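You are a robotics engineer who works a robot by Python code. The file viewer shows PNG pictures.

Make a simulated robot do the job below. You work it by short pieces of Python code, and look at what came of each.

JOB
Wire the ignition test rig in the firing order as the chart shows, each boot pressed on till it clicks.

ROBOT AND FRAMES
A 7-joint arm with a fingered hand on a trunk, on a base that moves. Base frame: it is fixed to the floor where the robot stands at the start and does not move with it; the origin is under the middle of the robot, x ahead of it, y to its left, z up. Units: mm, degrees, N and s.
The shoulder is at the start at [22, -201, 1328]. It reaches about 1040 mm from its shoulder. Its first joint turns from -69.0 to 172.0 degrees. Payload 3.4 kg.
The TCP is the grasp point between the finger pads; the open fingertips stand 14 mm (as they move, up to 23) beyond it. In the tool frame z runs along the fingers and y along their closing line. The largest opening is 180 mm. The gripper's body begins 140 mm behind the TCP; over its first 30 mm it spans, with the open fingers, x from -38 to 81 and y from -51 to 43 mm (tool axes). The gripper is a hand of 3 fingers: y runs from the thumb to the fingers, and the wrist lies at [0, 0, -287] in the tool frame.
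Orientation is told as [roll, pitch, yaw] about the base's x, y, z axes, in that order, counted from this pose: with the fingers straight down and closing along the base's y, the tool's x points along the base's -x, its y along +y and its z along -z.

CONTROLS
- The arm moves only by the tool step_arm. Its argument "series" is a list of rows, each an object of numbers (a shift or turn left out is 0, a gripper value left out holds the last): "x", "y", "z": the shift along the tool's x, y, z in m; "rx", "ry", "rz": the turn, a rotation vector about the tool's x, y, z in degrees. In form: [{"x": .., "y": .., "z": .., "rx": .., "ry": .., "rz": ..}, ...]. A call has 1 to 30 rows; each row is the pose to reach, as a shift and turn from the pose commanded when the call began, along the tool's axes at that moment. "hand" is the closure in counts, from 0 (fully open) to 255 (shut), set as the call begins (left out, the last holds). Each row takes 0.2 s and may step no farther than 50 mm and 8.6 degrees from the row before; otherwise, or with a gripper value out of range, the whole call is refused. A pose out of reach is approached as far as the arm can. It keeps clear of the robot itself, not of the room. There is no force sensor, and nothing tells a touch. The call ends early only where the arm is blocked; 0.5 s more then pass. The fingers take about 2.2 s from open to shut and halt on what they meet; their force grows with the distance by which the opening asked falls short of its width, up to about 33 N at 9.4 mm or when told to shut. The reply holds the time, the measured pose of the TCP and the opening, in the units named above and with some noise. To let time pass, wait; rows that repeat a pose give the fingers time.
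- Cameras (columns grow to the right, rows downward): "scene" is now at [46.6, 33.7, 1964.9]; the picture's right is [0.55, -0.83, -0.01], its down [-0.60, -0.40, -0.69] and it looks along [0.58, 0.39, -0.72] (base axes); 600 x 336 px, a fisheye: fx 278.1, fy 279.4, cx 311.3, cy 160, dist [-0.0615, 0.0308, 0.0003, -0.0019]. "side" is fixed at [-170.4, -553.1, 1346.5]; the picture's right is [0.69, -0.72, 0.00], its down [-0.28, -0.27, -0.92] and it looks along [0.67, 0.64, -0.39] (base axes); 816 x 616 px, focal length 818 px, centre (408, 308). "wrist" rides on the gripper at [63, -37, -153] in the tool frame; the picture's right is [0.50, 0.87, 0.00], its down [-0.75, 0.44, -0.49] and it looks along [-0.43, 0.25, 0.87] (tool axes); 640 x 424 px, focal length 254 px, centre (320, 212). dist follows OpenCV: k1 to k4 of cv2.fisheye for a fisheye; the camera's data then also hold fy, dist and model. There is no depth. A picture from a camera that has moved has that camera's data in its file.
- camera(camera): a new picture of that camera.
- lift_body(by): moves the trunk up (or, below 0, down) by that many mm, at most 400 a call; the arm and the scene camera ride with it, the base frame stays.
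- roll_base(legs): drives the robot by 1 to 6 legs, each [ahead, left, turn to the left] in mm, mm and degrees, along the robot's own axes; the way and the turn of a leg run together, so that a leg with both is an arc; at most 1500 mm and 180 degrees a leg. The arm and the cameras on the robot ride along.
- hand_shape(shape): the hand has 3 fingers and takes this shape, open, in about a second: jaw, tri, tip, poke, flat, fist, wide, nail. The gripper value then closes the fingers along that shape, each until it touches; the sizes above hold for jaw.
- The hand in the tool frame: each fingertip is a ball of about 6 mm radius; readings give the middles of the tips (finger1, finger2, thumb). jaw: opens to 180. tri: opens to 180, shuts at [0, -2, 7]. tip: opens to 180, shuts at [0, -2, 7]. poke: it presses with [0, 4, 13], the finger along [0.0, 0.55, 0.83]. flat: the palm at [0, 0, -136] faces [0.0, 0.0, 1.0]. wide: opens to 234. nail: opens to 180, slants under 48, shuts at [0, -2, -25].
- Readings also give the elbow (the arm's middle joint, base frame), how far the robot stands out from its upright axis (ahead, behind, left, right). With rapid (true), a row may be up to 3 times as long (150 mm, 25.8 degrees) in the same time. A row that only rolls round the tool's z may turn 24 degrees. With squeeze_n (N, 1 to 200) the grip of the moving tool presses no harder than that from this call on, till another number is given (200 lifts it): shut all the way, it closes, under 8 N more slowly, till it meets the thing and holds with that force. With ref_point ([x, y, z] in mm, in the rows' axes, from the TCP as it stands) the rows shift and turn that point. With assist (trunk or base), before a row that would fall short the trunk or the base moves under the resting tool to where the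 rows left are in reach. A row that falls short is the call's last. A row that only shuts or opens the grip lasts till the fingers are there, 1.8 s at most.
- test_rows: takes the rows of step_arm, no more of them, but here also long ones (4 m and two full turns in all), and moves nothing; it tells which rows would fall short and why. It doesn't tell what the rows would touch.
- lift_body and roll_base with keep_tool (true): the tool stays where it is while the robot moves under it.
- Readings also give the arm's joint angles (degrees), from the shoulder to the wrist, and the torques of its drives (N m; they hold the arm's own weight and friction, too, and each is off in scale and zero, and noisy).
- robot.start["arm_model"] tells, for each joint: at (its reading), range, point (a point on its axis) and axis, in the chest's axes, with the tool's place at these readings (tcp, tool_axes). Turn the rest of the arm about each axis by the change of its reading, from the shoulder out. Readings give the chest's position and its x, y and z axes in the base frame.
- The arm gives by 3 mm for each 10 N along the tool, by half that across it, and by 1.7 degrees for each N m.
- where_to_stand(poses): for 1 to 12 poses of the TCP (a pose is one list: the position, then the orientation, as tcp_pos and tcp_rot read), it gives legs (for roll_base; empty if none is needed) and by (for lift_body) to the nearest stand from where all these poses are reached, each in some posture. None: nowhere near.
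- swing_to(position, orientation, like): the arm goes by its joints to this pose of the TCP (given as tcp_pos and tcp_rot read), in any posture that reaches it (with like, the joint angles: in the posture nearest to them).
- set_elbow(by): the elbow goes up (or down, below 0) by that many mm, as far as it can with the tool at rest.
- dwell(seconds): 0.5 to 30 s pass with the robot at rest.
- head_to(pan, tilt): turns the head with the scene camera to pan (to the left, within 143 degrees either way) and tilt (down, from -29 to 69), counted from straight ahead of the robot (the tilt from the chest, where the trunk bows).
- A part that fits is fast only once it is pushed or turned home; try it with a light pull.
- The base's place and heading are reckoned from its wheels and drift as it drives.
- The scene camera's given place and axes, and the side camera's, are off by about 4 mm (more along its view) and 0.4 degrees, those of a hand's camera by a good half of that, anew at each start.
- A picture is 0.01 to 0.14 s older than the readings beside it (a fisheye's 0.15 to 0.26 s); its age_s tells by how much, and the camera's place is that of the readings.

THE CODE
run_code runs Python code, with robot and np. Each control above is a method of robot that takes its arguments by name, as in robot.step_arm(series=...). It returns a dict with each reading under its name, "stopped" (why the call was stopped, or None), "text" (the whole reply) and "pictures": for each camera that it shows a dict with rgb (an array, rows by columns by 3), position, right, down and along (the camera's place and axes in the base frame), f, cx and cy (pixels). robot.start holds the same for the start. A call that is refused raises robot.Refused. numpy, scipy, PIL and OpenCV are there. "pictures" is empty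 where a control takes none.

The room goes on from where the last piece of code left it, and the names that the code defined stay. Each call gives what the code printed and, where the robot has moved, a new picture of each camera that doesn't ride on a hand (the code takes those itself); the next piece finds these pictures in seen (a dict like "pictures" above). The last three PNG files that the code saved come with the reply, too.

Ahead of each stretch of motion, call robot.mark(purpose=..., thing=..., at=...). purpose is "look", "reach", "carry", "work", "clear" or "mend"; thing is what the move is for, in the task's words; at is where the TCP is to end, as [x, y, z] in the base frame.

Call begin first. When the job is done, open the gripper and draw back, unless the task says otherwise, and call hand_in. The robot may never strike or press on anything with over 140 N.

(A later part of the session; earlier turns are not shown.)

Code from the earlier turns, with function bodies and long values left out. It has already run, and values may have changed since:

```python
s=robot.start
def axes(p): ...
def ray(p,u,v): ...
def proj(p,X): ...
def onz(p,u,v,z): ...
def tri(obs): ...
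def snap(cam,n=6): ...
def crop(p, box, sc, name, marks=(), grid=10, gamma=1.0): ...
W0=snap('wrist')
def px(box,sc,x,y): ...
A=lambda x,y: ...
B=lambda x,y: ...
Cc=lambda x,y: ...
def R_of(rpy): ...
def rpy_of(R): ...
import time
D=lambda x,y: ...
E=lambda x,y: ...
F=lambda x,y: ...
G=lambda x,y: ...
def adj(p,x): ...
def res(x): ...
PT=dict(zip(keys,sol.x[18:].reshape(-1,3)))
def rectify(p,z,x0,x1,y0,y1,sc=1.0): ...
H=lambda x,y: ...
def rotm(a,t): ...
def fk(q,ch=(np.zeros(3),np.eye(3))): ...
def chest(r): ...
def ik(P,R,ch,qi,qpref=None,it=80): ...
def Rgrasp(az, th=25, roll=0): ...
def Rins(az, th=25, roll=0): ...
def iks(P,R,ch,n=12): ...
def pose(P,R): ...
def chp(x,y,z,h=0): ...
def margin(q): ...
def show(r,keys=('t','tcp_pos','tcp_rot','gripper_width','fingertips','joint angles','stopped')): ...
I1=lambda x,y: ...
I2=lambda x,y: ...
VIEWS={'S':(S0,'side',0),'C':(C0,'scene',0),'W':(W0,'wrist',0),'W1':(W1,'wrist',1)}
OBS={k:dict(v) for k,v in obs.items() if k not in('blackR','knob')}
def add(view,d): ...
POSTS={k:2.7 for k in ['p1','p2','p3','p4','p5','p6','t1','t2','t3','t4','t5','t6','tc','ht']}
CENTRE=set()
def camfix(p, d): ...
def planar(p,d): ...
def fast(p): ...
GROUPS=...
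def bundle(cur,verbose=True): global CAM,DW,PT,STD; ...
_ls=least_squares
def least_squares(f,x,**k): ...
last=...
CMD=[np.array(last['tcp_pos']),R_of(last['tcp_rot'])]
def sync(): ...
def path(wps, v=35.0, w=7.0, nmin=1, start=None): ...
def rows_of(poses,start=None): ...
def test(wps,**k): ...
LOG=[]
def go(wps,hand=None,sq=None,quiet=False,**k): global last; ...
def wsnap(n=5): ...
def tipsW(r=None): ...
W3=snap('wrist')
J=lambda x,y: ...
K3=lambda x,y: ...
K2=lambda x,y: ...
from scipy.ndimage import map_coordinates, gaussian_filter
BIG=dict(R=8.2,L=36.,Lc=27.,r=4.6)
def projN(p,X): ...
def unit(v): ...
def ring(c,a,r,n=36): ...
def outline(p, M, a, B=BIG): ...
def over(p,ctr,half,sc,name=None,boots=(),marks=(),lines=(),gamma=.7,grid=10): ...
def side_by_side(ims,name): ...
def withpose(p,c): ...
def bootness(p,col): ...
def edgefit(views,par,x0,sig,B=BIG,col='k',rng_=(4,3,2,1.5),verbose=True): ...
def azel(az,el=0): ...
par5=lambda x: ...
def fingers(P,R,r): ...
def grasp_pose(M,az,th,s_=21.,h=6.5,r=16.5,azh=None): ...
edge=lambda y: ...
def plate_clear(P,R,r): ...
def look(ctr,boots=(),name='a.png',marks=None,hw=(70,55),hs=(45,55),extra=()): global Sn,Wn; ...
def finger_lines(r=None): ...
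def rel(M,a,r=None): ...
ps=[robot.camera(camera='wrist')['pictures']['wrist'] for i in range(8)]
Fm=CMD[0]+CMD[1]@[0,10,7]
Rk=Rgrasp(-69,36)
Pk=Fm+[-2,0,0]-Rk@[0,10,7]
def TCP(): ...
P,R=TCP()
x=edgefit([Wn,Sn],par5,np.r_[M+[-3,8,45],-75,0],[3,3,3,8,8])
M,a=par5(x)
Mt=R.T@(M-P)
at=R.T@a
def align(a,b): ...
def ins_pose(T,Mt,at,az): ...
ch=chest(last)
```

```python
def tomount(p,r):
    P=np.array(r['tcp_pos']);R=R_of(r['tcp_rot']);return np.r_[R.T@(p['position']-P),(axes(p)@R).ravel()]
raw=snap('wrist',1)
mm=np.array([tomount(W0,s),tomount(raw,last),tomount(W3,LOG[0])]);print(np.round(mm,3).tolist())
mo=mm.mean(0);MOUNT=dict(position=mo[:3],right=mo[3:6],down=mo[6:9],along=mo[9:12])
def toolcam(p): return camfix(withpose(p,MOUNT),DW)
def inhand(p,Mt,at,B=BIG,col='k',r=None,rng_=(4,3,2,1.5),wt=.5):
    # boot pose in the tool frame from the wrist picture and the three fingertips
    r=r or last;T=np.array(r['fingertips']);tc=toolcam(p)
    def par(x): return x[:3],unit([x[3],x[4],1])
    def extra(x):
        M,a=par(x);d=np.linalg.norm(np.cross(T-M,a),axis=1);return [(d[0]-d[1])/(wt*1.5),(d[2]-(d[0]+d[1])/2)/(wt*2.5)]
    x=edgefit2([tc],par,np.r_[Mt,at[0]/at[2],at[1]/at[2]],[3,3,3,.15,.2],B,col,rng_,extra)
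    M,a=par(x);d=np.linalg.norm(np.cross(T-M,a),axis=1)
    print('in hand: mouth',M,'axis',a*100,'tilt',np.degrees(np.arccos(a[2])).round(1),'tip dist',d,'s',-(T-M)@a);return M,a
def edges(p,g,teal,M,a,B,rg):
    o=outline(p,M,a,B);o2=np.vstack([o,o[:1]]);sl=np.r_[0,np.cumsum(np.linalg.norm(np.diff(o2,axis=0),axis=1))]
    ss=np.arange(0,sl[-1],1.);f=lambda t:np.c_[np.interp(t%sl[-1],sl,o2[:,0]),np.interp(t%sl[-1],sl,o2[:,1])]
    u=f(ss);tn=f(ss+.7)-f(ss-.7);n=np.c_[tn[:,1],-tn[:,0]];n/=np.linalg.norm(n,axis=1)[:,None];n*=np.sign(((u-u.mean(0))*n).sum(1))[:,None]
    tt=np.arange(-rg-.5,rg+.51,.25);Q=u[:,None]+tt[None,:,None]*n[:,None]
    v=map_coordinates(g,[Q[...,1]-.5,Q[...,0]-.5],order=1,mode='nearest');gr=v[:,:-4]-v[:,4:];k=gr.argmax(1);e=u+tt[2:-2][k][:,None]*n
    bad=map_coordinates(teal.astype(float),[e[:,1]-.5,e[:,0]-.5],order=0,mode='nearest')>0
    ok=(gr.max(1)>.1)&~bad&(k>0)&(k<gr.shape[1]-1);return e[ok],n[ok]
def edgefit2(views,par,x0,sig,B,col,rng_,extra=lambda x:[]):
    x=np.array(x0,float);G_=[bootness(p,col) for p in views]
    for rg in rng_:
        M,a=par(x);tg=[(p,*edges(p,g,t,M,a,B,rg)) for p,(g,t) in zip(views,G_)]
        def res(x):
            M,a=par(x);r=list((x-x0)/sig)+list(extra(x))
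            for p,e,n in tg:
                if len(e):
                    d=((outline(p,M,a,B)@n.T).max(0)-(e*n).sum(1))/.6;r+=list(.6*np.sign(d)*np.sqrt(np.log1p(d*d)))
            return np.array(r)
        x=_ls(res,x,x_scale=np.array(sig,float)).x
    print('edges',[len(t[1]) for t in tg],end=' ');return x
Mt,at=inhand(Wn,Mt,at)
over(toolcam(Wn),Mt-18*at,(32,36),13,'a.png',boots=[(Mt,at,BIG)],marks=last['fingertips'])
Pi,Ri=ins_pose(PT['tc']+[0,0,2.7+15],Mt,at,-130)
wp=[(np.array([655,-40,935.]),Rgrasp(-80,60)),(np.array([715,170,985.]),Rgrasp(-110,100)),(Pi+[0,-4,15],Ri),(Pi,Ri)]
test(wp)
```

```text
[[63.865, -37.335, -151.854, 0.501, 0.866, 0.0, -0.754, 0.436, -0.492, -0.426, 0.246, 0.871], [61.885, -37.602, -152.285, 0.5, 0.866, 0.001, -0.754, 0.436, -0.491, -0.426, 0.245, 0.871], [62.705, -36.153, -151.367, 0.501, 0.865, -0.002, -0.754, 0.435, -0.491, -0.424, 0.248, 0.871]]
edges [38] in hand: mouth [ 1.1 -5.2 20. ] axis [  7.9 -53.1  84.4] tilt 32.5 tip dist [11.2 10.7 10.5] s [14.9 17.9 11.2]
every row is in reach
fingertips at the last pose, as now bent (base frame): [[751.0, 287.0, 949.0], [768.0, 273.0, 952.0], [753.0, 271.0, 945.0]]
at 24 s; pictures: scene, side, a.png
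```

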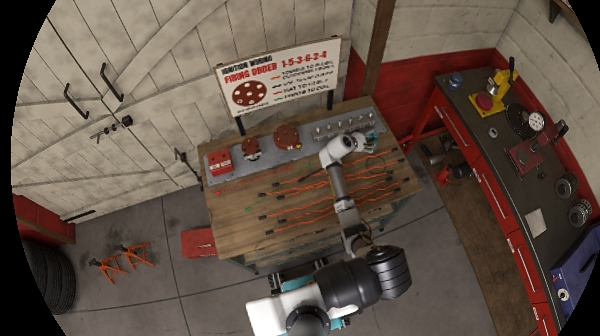

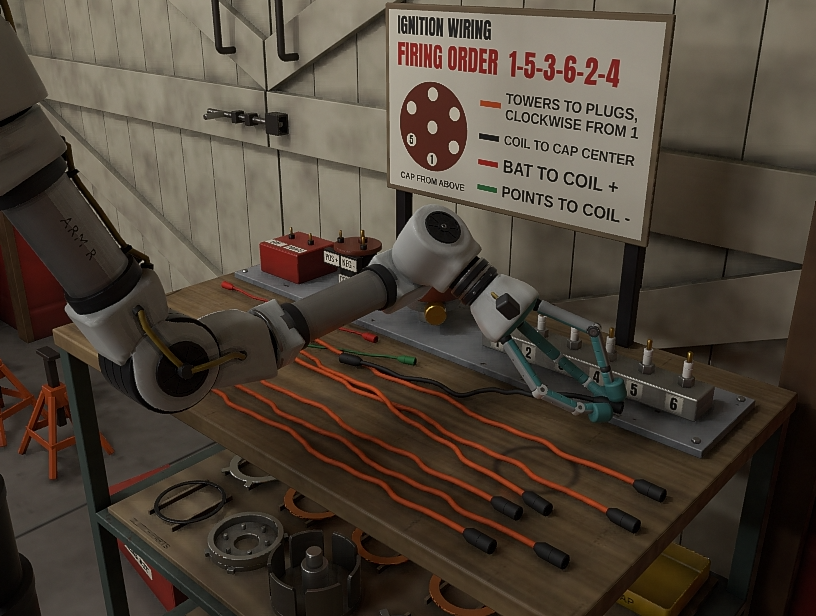

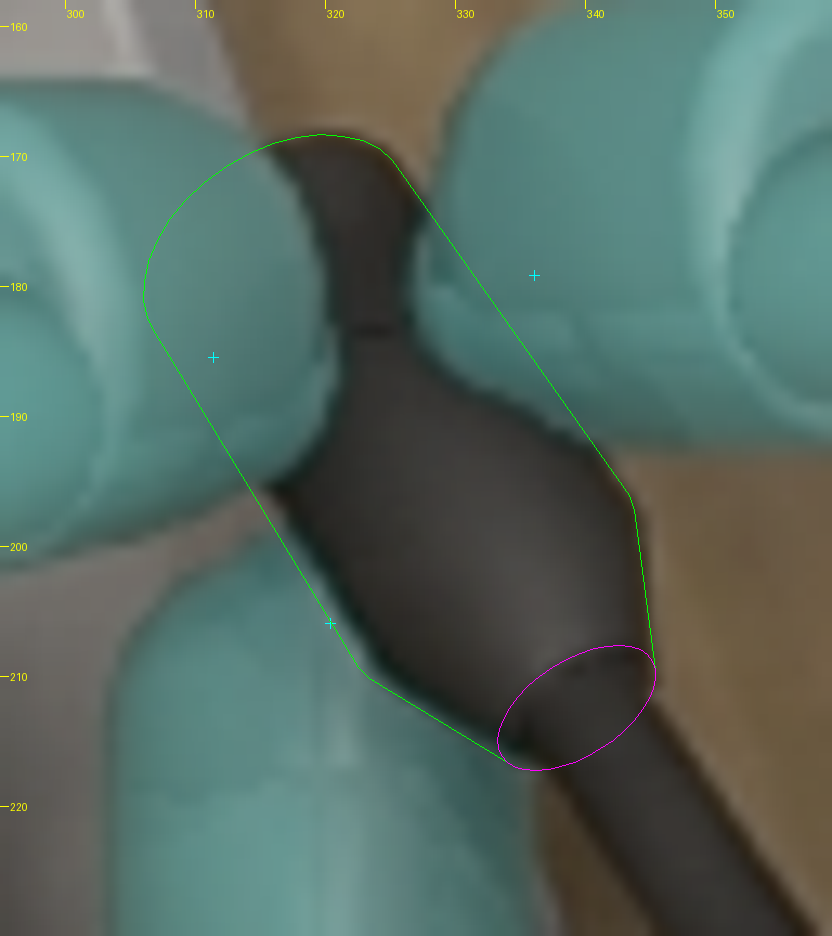

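```python
PAIRS=[(W0,s,None),(raw,last,(CMD[0].copy(),CMD[1].copy())),(W3,LOG[0],None)]
def wsnap(n=5):
    global Wraw
    Wraw=snap('wrist',n)
    if PAIRS[-1][1] is not last: PAIRS.append(({k:v for k,v in Wraw.items() if k!='rgb'},last,(CMD[0].copy(),CMD[1].copy())))
    return camfix(Wraw,DW)
def TCP():
    # tool pose from the wrist camera's pose (free of the readings' noise)
    R=axes(Wraw).T@axes(MOUNT);return Wraw['position']-R@MOUNT['position'],R
go(wp,v=30,w=6.5)
Wn=wsnap();P,R=TCP();Mt,at=inhand(Wn,Mt,at);M,a=P+R@Mt,R@at;print(M,a*100,PT['tc'])
TW=['t1','t5','t3','t6','t2','t4','tc']
look(M,[(M,a,BIG)],marks=[PT[k] for k in TW],hw=(75,70),hs=(42,70))
crop(Wn,(0,0,640,424),2.4,'b.png',marks=[proj(Wn,PT[k]) for k in OBS if k in POSTS or k.startswith('spot')],grid=20)
```

```text
t 28.5 n 19 tcp [753.1, 273.9, 953.3] err [-0.8  0.4 -1.2] [-0.3 -0.1 -0.2] w 16.1 tips [[9.8, 3.5, 5.6], [-12.3, 6.2, 5.7], [-0.1, -9.3, 5.2]] q [ 47. -22.  27.  82.  -9. -99. -65.]
edges [18] in hand: mouth [-1.2 -5.1 18.8] axis [ -0.7 -61.7  78.7] tilt 38.1 tip dist [11.  11.2 11.7] s [15.8 17.2  8.1]
[760.8 275.1 936.3] [  0.3 -13.6 -99.1] [758.2 278.  917.1]
at 30 s; pictures: scene, side, a.png, b.png
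```

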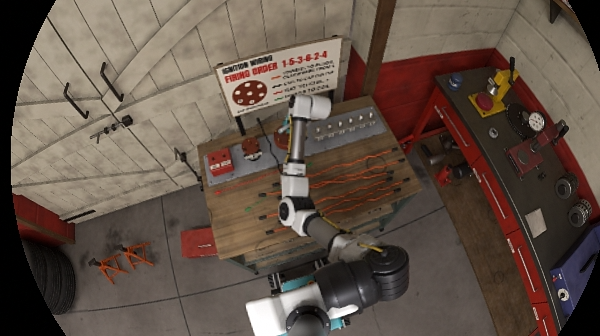

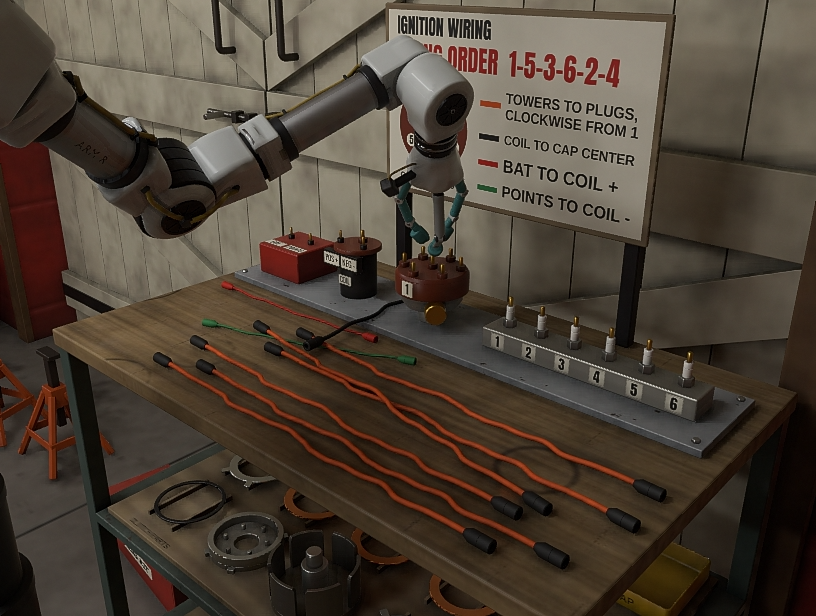

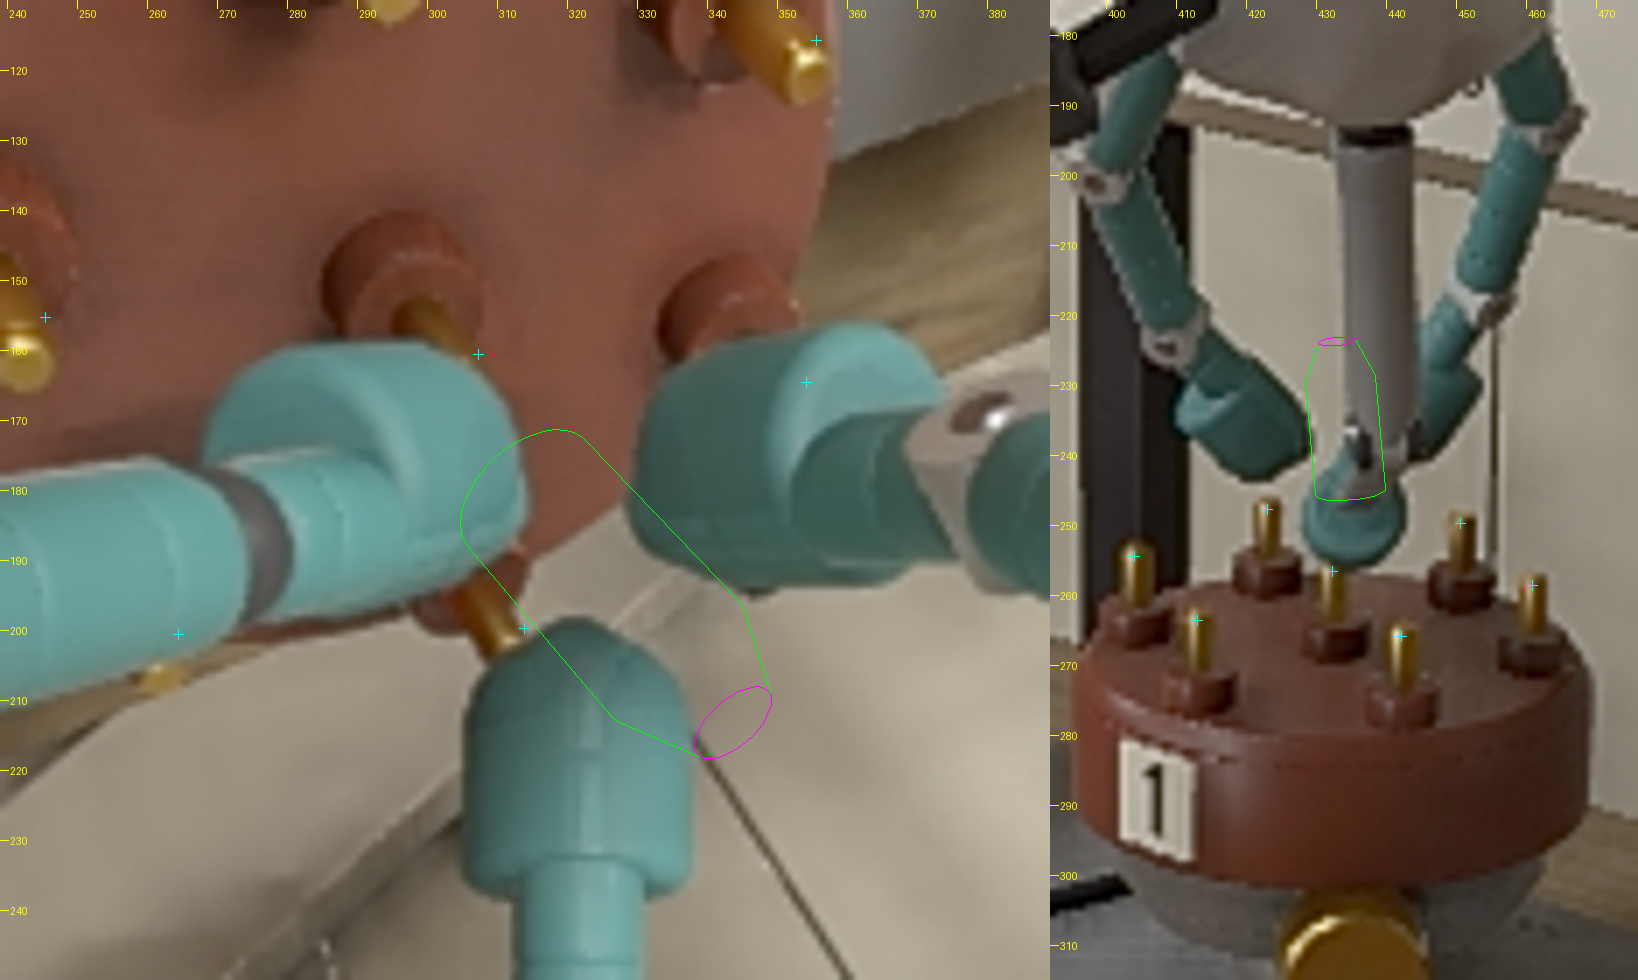

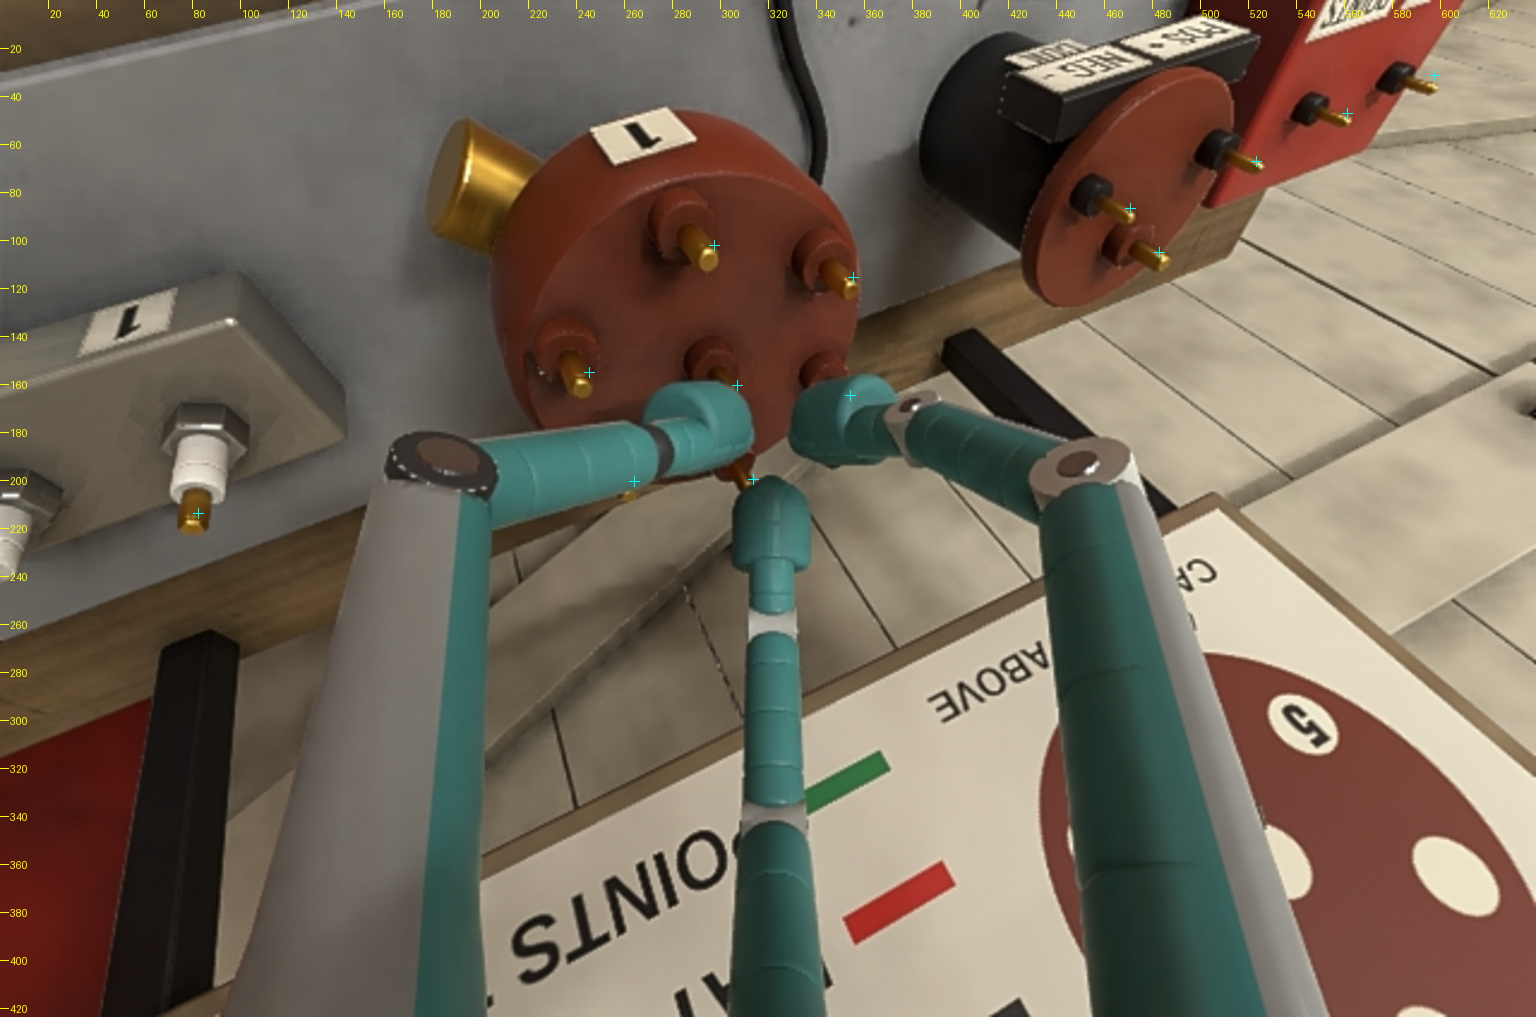

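```python
W4=Wraw;L4=last
Cn=snap('scene')
crop(Cn,(205,95,345,235),8,'a.png',gamma=.7)
crop(Sn,(270,220,490,370),7,'b.png',gamma=.6)
crop(Wn,(170,0,620,240),3.5,'c.png',gamma=.7,grid=20)
print(last['text'])
```

```text
t: 28.5
tcp_pos: [753.1, 273.9, 953.3]
tcp_rot: [32.1, -4.8, -40.2]
gripper_width: 16.1
shape: jaw
fingertips: [[9.8, 3.5, 5.6], [-12.3, 6.2, 5.7], [-0.1, -9.3, 5.2]]
joint angles: [46.6, -22.4, 26.8, 82.0, -8.9, -99.2, -65.3]
joint torques: [22.47, -6.37, -6.38, 4.96, -0.38, 0.28, -0.14]
elbow: [334.1, 341.6, 1098.7]
joints allow a turn about the tool's z of: [240.0, -160.0]
trunk travel left (down, up): [-434.0, 108.0]
robot x, y, heading: [30.0, 409.5, 0.5]
stands out: [760.0, 265.0, 255.0, 299.0]
chest position: [37.2, 406.7, 1325.2]
chest axes: [[0.9999, 0.0066, -0.0104], [-0.0066, 1.0, 0.0021], [0.0105, -0.002, 0.9999]]
head pan, tilt: [-18.1, 62.0]
at 30 s; pictures: a.png, b.png, c.png
```

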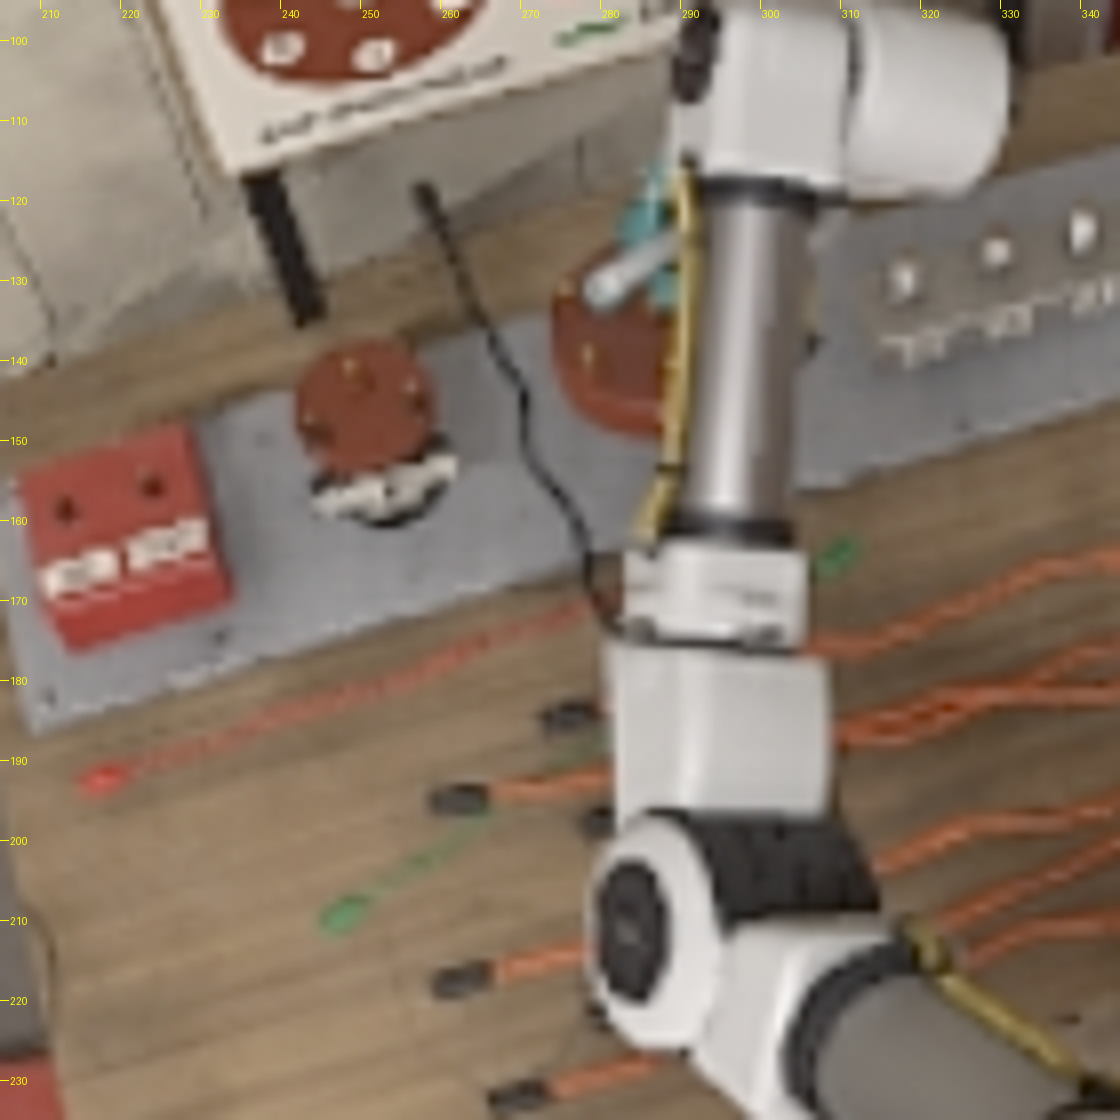

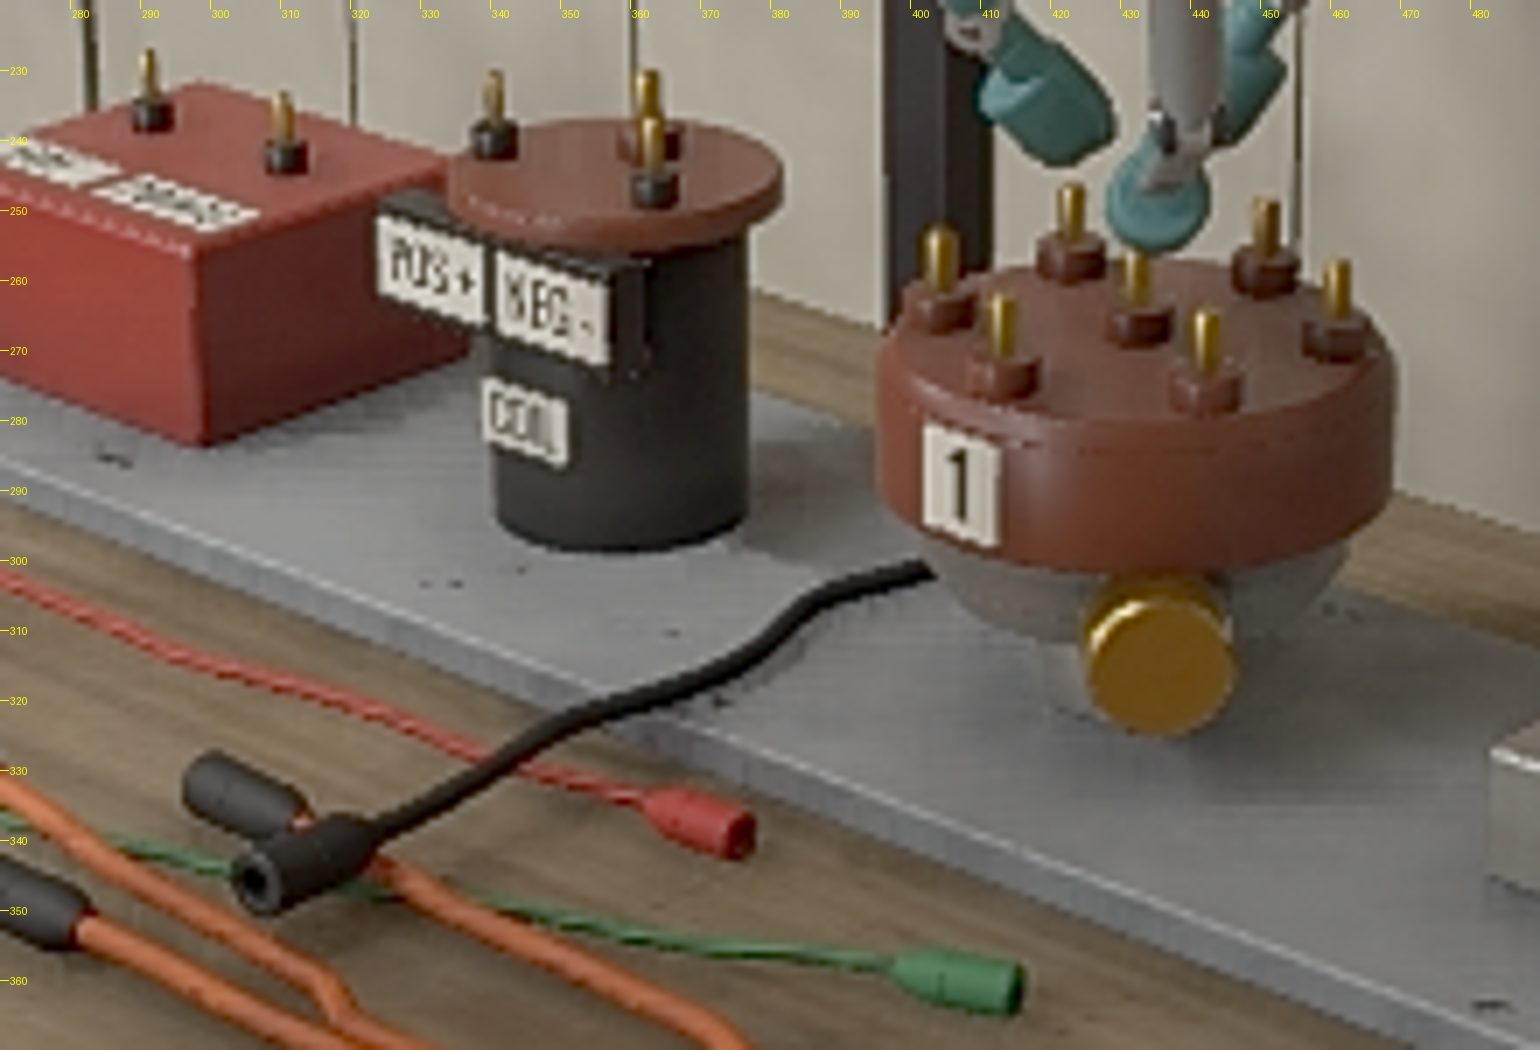

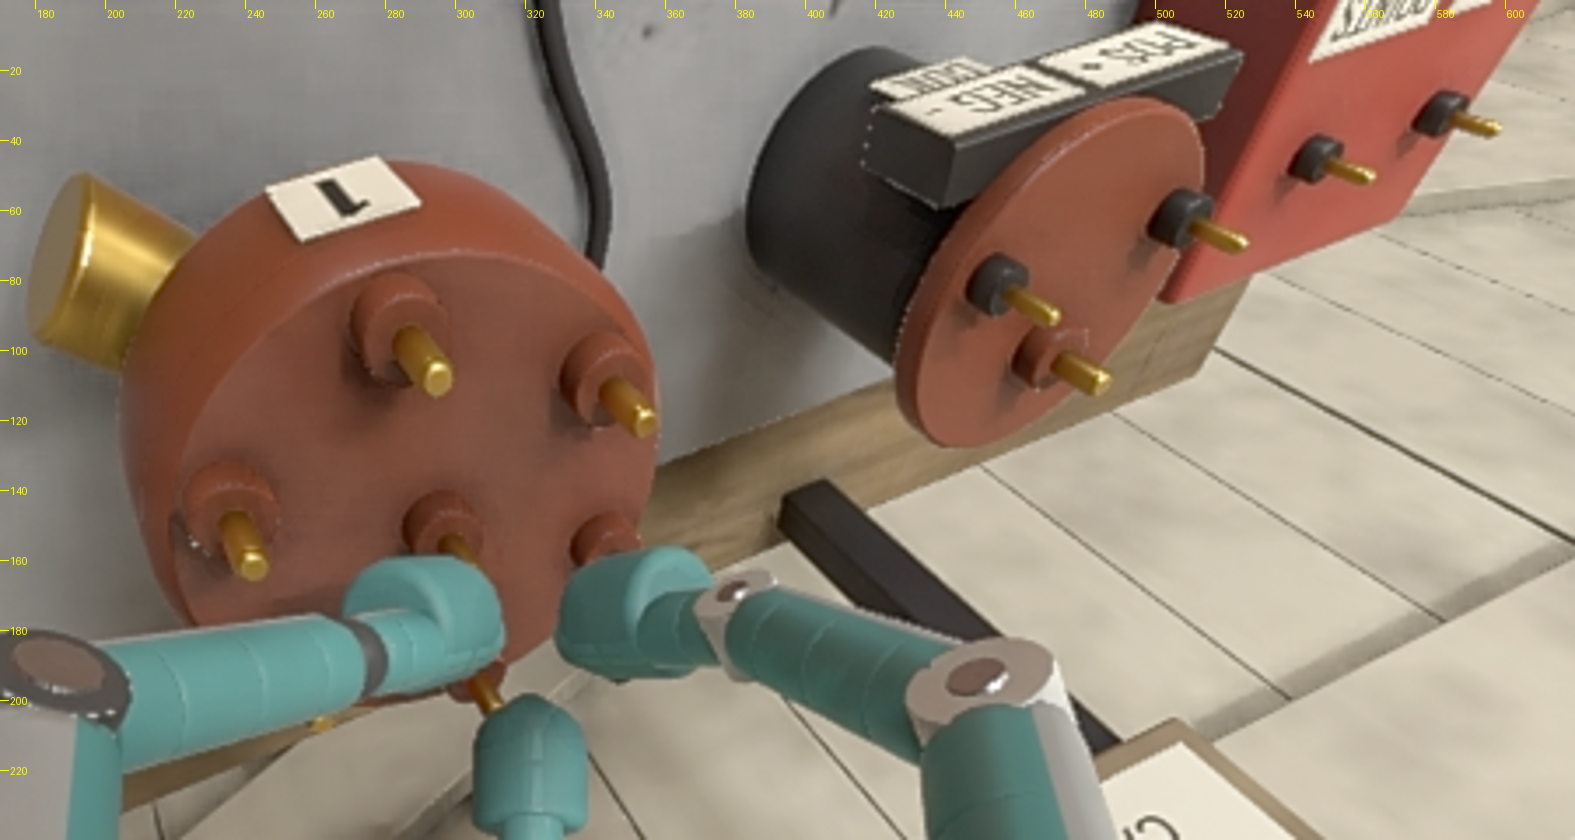

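```python
K4=lambda x,y:px((170,0),3.5,x,y)
crop(W4,(215,80,375,215),9,'a.png',gamma=.8)
crop(W4,(430,15,610,125),8,'b.png',gamma=.8)
crop(W4,(40,150,160,240),8,'c.png',gamma=.8)
```

```text
at 30 s; pictures: a.png, b.png, c.png
```

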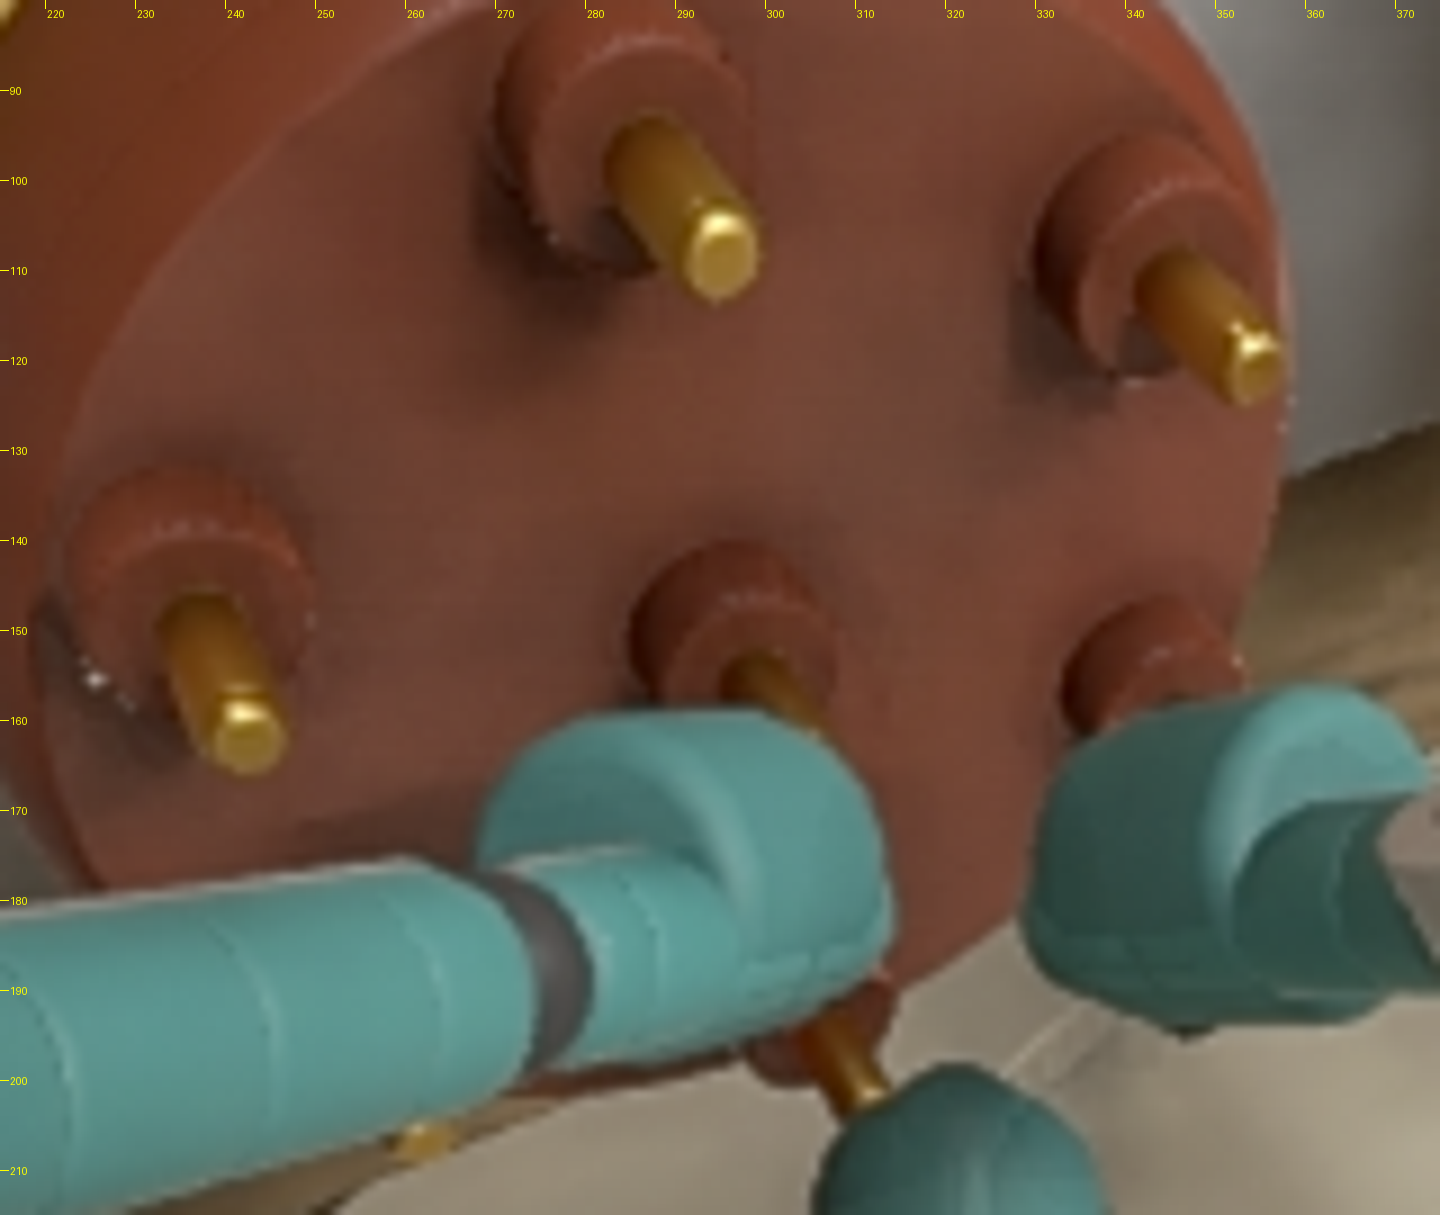

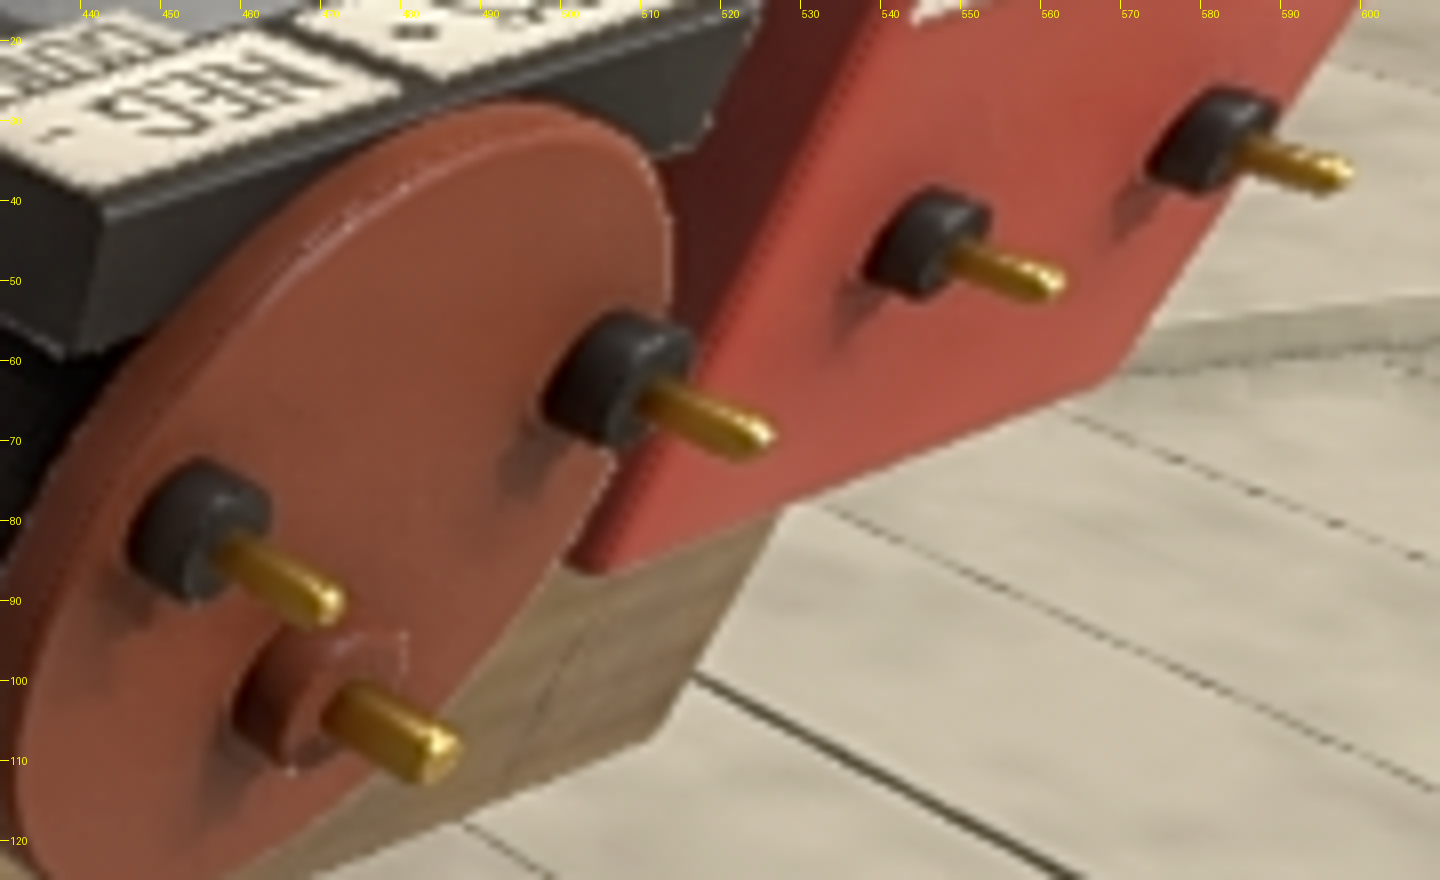

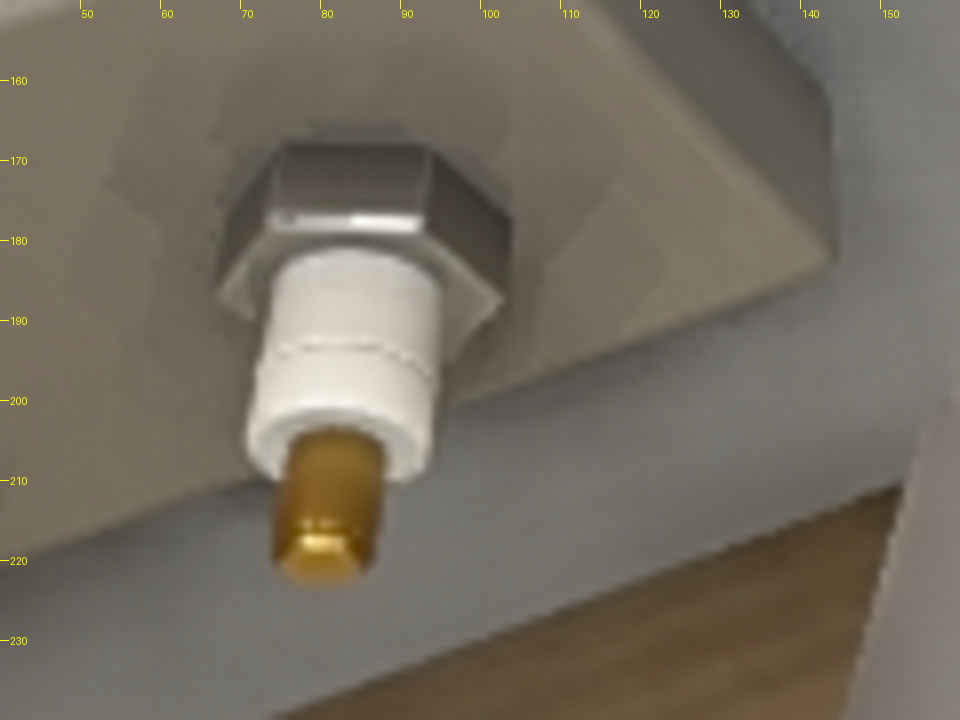

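```python
VIEWS['W4']=(W4,'wrist',1)
Q1=lambda x,y:px((215,80),9,x,y);Q2=lambda x,y:px((430,15),8,x,y);Q3=lambda x,y:px((40,150),8,x,y)
d4={'t1':Q1(723,261),'t5':Q1(1255,371),'t4':Q1(248,741),'neg':Q2(331,605),'ht':Q2(440,759),'pos':Q2(761,441),'pts':Q2(1053,287),'bat':Q2(1341,177),'p1':Q3(322,564)}
add('W4',d4);CENTRE|={(k,'W4') for k in d4};add('W4',{'t2':Q1(427,1161)})
for k in POSTS: POSTS[k]=2.1 if POSTS[k]>2.5 else 1.3
for k in ('kR','kL'): OBS.pop(k)
GROUPS[4].remove('kR')
crop(W0,(165,95,205,135),12,'a.png');crop(W0,(440,95,480,135),12,'b.png')
side_by_side([crop(W0,(160,90,210,140),10,None),crop(W0,(435,90,485,140),10,None),crop(W0,(296,270,346,320),10,None)],'a.png')
mm=np.array([tomount(p,r) for p,r,c in PAIRS]);print(np.round(mm[:,:3],1))
for p,r,c in PAIRS:
    if c: print('vs cmd',c[1].T@(p['position']-c[0]))
```

```text
[[  63.9  -37.3 -151.9]
 [  61.9  -37.6 -152.3]
 [  62.7  -36.2 -151.4]
 [  60.5  -36.5 -152.7]]
vs cmd [  63.   -37.  -152.7]
vs cmd [  62.4  -37.  -151.5]
at 30 s; pictures: b.png, a.png
```

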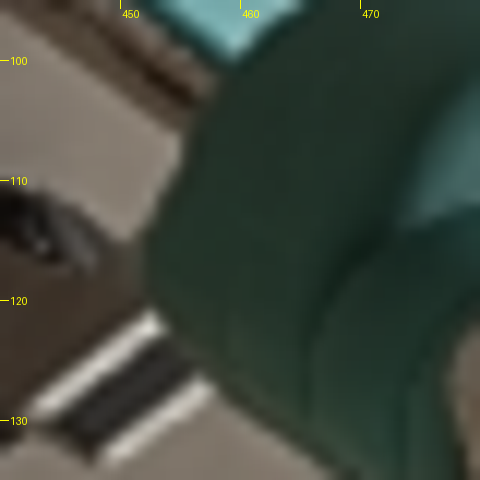

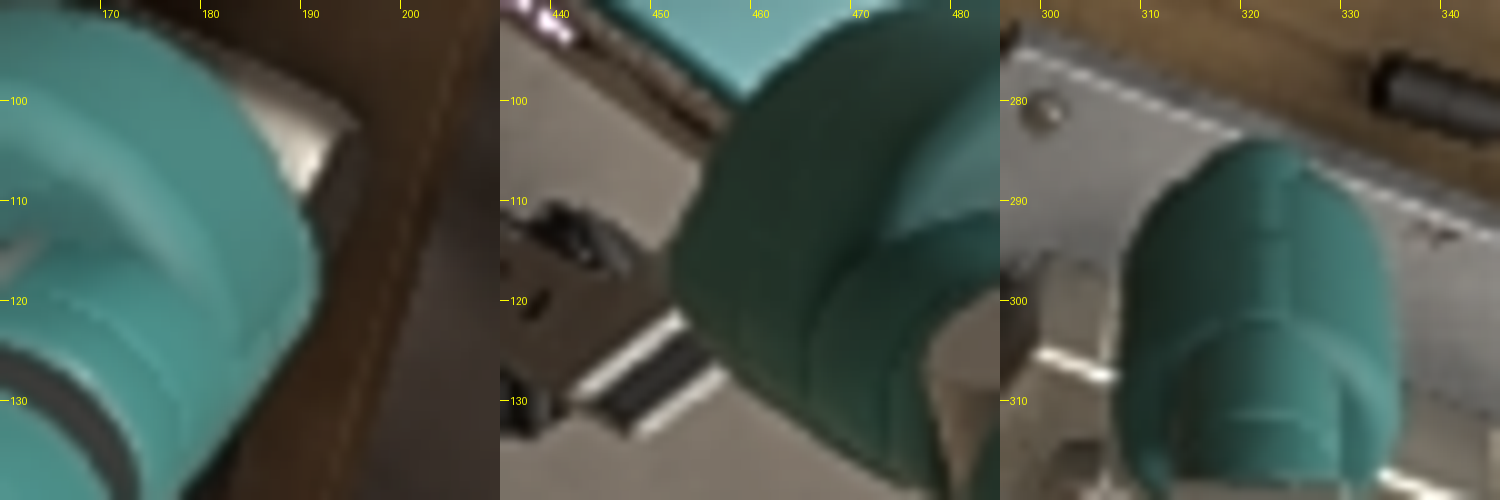

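```python
MOUNT['position']=np.array([62.8,-37.,-152.5]);MOUNT['right'],MOUNT['down'],MOUNT['along']=axes(MOUNT)
TIPOBS=[(s['fingertips'][2],(191.9,117),(1,0)),(s['fingertips'][0],(451.9,116.5),(-1,0)),(s['fingertips'][1],(322.3,283.8),(0,-1)),
(LOG[0]['fingertips'][1],(321.8,211),(0,-1)),(LOG[0]['fingertips'][0],(341.9,175),(-1,0)),(LOG[0]['fingertips'][2],(301.9,175.5),(1,0))]
def tipres(d,rho=6.3):
    c=camfix(withpose(W0,MOUNT),d);r=[]
    for T,uv,n in TIPOBS:
        T=np.array(T);v=T-c['position'];L=np.linalg.norm(v);u=projN(c,ring(T-v/L*rho**2/L,v/L,rho,72));n=np.array(n)
        r.append(((u@n).max()-np.array(uv)@n)/.6)
        if n[0]==0: r.append((u[:,0].mean()-uv[0])/.6)
    return r
print(np.round(tipres(DW),1),np.round(tipres(np.zeros(6)),1))
def bundle(cur,verbose=True):
    global PT,DW,CAM,STD
    keys=list(OBS);vs=list(VIEWS);st=sorted({v[2] for v in VIEWS.values()}-{cur})
    n0=6+3*len(st)+6*len(vs);cache={}
    def cam1(v,dw,d,T):
        key=(v,dw.tobytes(),d.tobytes(),None if T is None else T.tobytes())
        if key not in cache:
            p,ty,s_=VIEWS[v];p={k:a for k,a in p.items()}
            if ty=='wrist':p=camfix(p,dw)
            p=camfix(p,d);cache[key]=p if T is None else planar(p,T)
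        return cache[key]
    def cams_(x):
        cs={};r=list(x[:3]/[2,2,3])+list(x[3:6]/.25)
        key=x[:6].tobytes()
        if key not in cache: cache[key]=tipres(x[:6])
        r+=cache[key]
        T={s_:x[6+3*i:9+3*i] for i,s_ in enumerate(st)}
        for d in T.values(): r+=list(d/[20,20,1.])
        for i,v in enumerate(vs):
            p,ty,s_=VIEWS[v];d=x[6+3*len(st)+6*i:][:6]
            sg={'side':(4,.4),'scene':(5,.6),'wrist':(.4,.08)}[ty];r+=list(d[:3]/sg[0])+list(d[3:]/sg[1])
            cs[v]=cam1(v,x[:6],d,T.get(s_))
        return cs,r,T
    idx={k:i for i,k in enumerate(keys)};per={}
    for v in vs:
        ks=[k for k in keys if v in OBS[k]]
        per[v]=(ks,np.array([idx[k] for k in ks]),np.array([OBS[k][v] for k in ks]),np.array([POSTS[k] if k in POSTS and (k,v) not in CENTRE else 0 for k in ks]),np.array([.4 if (k in POSTS or k.startswith('spot')) else .9 for k in ks]))
    R6=rotm([0,0,1],-np.pi/3)
    def res(x,rep=False):
        cs,r,T=cams_(x);X=x[n0:].reshape(-1,3);P=dict(zip(keys,X))
        for v,(ks,ii,uv,ro,w) in per.items():
            c=cs[v];u=projN(c,X[ii])
            if ro.any():
                d=projN(c,X[ii]+[0,0,1.])-u;V=X[ii]-c['position']
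                u=u+d/np.linalg.norm(d,axis=1)[:,None]*(ro*np.abs(V[:,2])/np.linalg.norm(V,axis=1)*c['f']/(V@c['along']))[:,None]
            e=(u-uv)/w[:,None];r+=list((e/np.sqrt(np.sqrt(1+(e/2)**2))).ravel())
            if rep:
                for k,a in zip(ks,u-uv):
                    if np.abs(a).max()>1.3: print('  off',k,v,a)
        for g in GROUPS:
            z=np.array([P[k][2] for k in g if k in P]);r+=list((z-z.mean())/.2)
        for i in range(2,6): r+=list((P['p%d'%(i-1)]+P['p%d'%(i+1)]-2*P['p%d'%i])[:2]/.2)
        hx=[P[k]-P['tc'] for k in('t1','t5','t3','t6','t2','t4')]
        for i in range(6): r+=list((R6@hx[i]-hx[(i+1)%6])[:2]/.2)
        return np.array(r)
    for k in keys:
        if k not in PT: PT[k]=tri([(VIEWS[v][0],*uv) for v,uv in OBS[k].items()])[0]
    x0=np.r_[np.zeros(n0),np.array([PT[k] for k in keys]).ravel()]
    sol=_ls(lambda x:res(x),x0,jac=lambda x:np.array([(res(x+e)-r0)/1e-3 for r0 in [res(x)] for e in np.eye(len(x))*1e-3]).T,max_nfev=12)
    res(sol.x,verbose);CAM,_,STD=cams_(sol.x);DW=sol.x[:6];PT.update(zip(keys,sol.x[n0:].reshape(-1,3)))
    cov=np.linalg.inv(sol.jac.T@sol.jac)
    print('wrist mount',np.round(DW,2).tolist(),'+-',np.round(np.sqrt(np.diag(cov)[:6]),2).tolist(),'stands',{k:np.round(v,2).tolist() for k,v in STD.items()},'rms',np.std(sol.fun).round(2),'tips',np.round(tipres(DW),1))
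t=time.time();bundle(1);print(time.time()-t)
for k in OBS: print(k,PT[k],end='; ')
# bench height from texture
def patch(p,z,x0,x1,y0,y1):
    X,Y=np.meshgrid(np.arange(x0,x1,.7),np.arange(y0,y1,.7),indexing='ij');u=projN(p,np.c_[X.ravel(),Y.ravel(),np.full(X.size,z)])
    g=map_coordinates(np.log(p['rgb'].astype(float).sum(2)),[u[:,1]-.5,u[:,0]-.5],order=1).reshape(X.shape);g=gaussian_filter(g,1.5)-gaussian_filter(g,10);return (g-g.mean())/g.std()
for box in [(528,560,-175,-130),(530,560,-85,-55),(595,630,-190,-140)]:
    zs=np.arange(792,808,.5)
    for a_,b_ in (('W2','W3'),('W2','S'),('W3','S')):
        sc=[(patch(CAM[a_],z,*box)*patch(CAM[b_],z,*box)).mean() for z in zs];print(box,a_,b_,zs[np.argmax(sc)],round(max(sc),2))
```

```text
[-0.7 -2.8  1.4 -0.5  1.7  1.1  0.6  0.2] [ 2.3  4.9  2.2 -2.4  0.8 -1.1  3.5 -1.3]
wrist mount [-0.6, -1.85, 2.68, 0.3, 0.07, -0.23] +- [0.31, 0.41, 0.42, 0.08, 0.08, 0.08] stands {0: [1.07, 5.69, 0.06]} rms 0.46 tips [-0.2 -1.  -0.4 -0.2 -1.2  0.9  1.1 -0. ]
11.17400860786438
p1 [760.1 120.1 891.6]; p2 [761.4  63.6 891.6]; p3 [762.7   7.3 891.7]; p6 [ 766.8 -160.8  891.7]; t1 [710.5 274.4 921.4]; t5 [732.7 314.9 921.3]; t3 [779.  315.9 921.4]; t6 [803.  276.3 921.3]; t2 [780.8 235.7 921.5]; t4 [734.5 234.8 921.4]; tc [756.8 275.4 921.3]; screwFR [ 697.3 -213.4  814. ]; screwBR [ 837.7 -210.1  814. ]; plateFR [ 684.1 -226.2  811.5]; blk [730.3 147.2 843.2]; screwFL [674.7 676.3 814. ]; plateFL [660.2 689.5 811.6]; boxTFR [699.  546.9 870.3]; boxBFR [704.6 555.4 811.6]; pts [756.3 577.7 892.2]; ht [762.6 443.7 925.8]; spot1 [683.2 338.7 811.6]; spot2 [684.2 108.8 811.6]; bR [ 573.5 -219.1  807.1]; cR [ 505.2 -225.   807.1]; aR [ 466.2 -141.7  807.1]; dR [ 436.8 -122.8  807.1]; eR [ 405.4 -202.   807.1]; fR [ 373.5 -135.9  807.1]; gR [624.8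 204.8 805.9]; rR [642.  303.2 805.5]; bL [575.6 382.7 808.3]; aL [545.  453.5 809.8]; cL [509.  378.2 807.1]; dL [443.2 480.9 807.1]; eL [402.2 401.1 807.1]; fL [371.2 467.8 807.1]; gL [497.3 531.7 807.2]; rL [617.5 653.5 807.1]; p5 [ 765.4 -104.8  891.5]; bat [754.3 630.  892.2]; pos [736.9 472.4 924.9]; neg [738.4 417.1 924.8]; spot3 [ 733.5 -143.1  811.6]; spot4 [ 693.9 -131.7  811.6]; spot5 [692.    3.1 811.6]; spot6 [684.2 565.5 811.6]; p4 [764.  -48.8 891.7]; (528, 560, -175, -130) W2 W3 797.5 1.0
code34:70: RuntimeWarning: divide by zero encountered in log
  g=map_coordinates(np.log(p['rgb'].astype(float).sum(2)),[u[:,1]-.5,u[:,0]-.5],order=1).reshape(X.shape);g=gaussian_filter(g,1.5)-gaussian_filter(g,10);return (g-g.mean())/g.std()
(528, 560, -175, -130) W2 S 799.0 0.99
(528, 560, -175, -130) W3 S 799.0 0.99
(530, 560, -85, -55) W2 W3 803.0 0.77
(530, 560, -85, -55) W2 S 799.5 0.74
(530, 560, -85, -55) W3 S 799.0 0.99
(595, 630, -190, -140) W2 W3 804.5 0.95
(595, 630, -190, -140) W2 S 799.5 0.98
(595, 630, -190, -140) W3 S 799.0 0.9
at 30 s; pictures: none, as the robot has not moved
```

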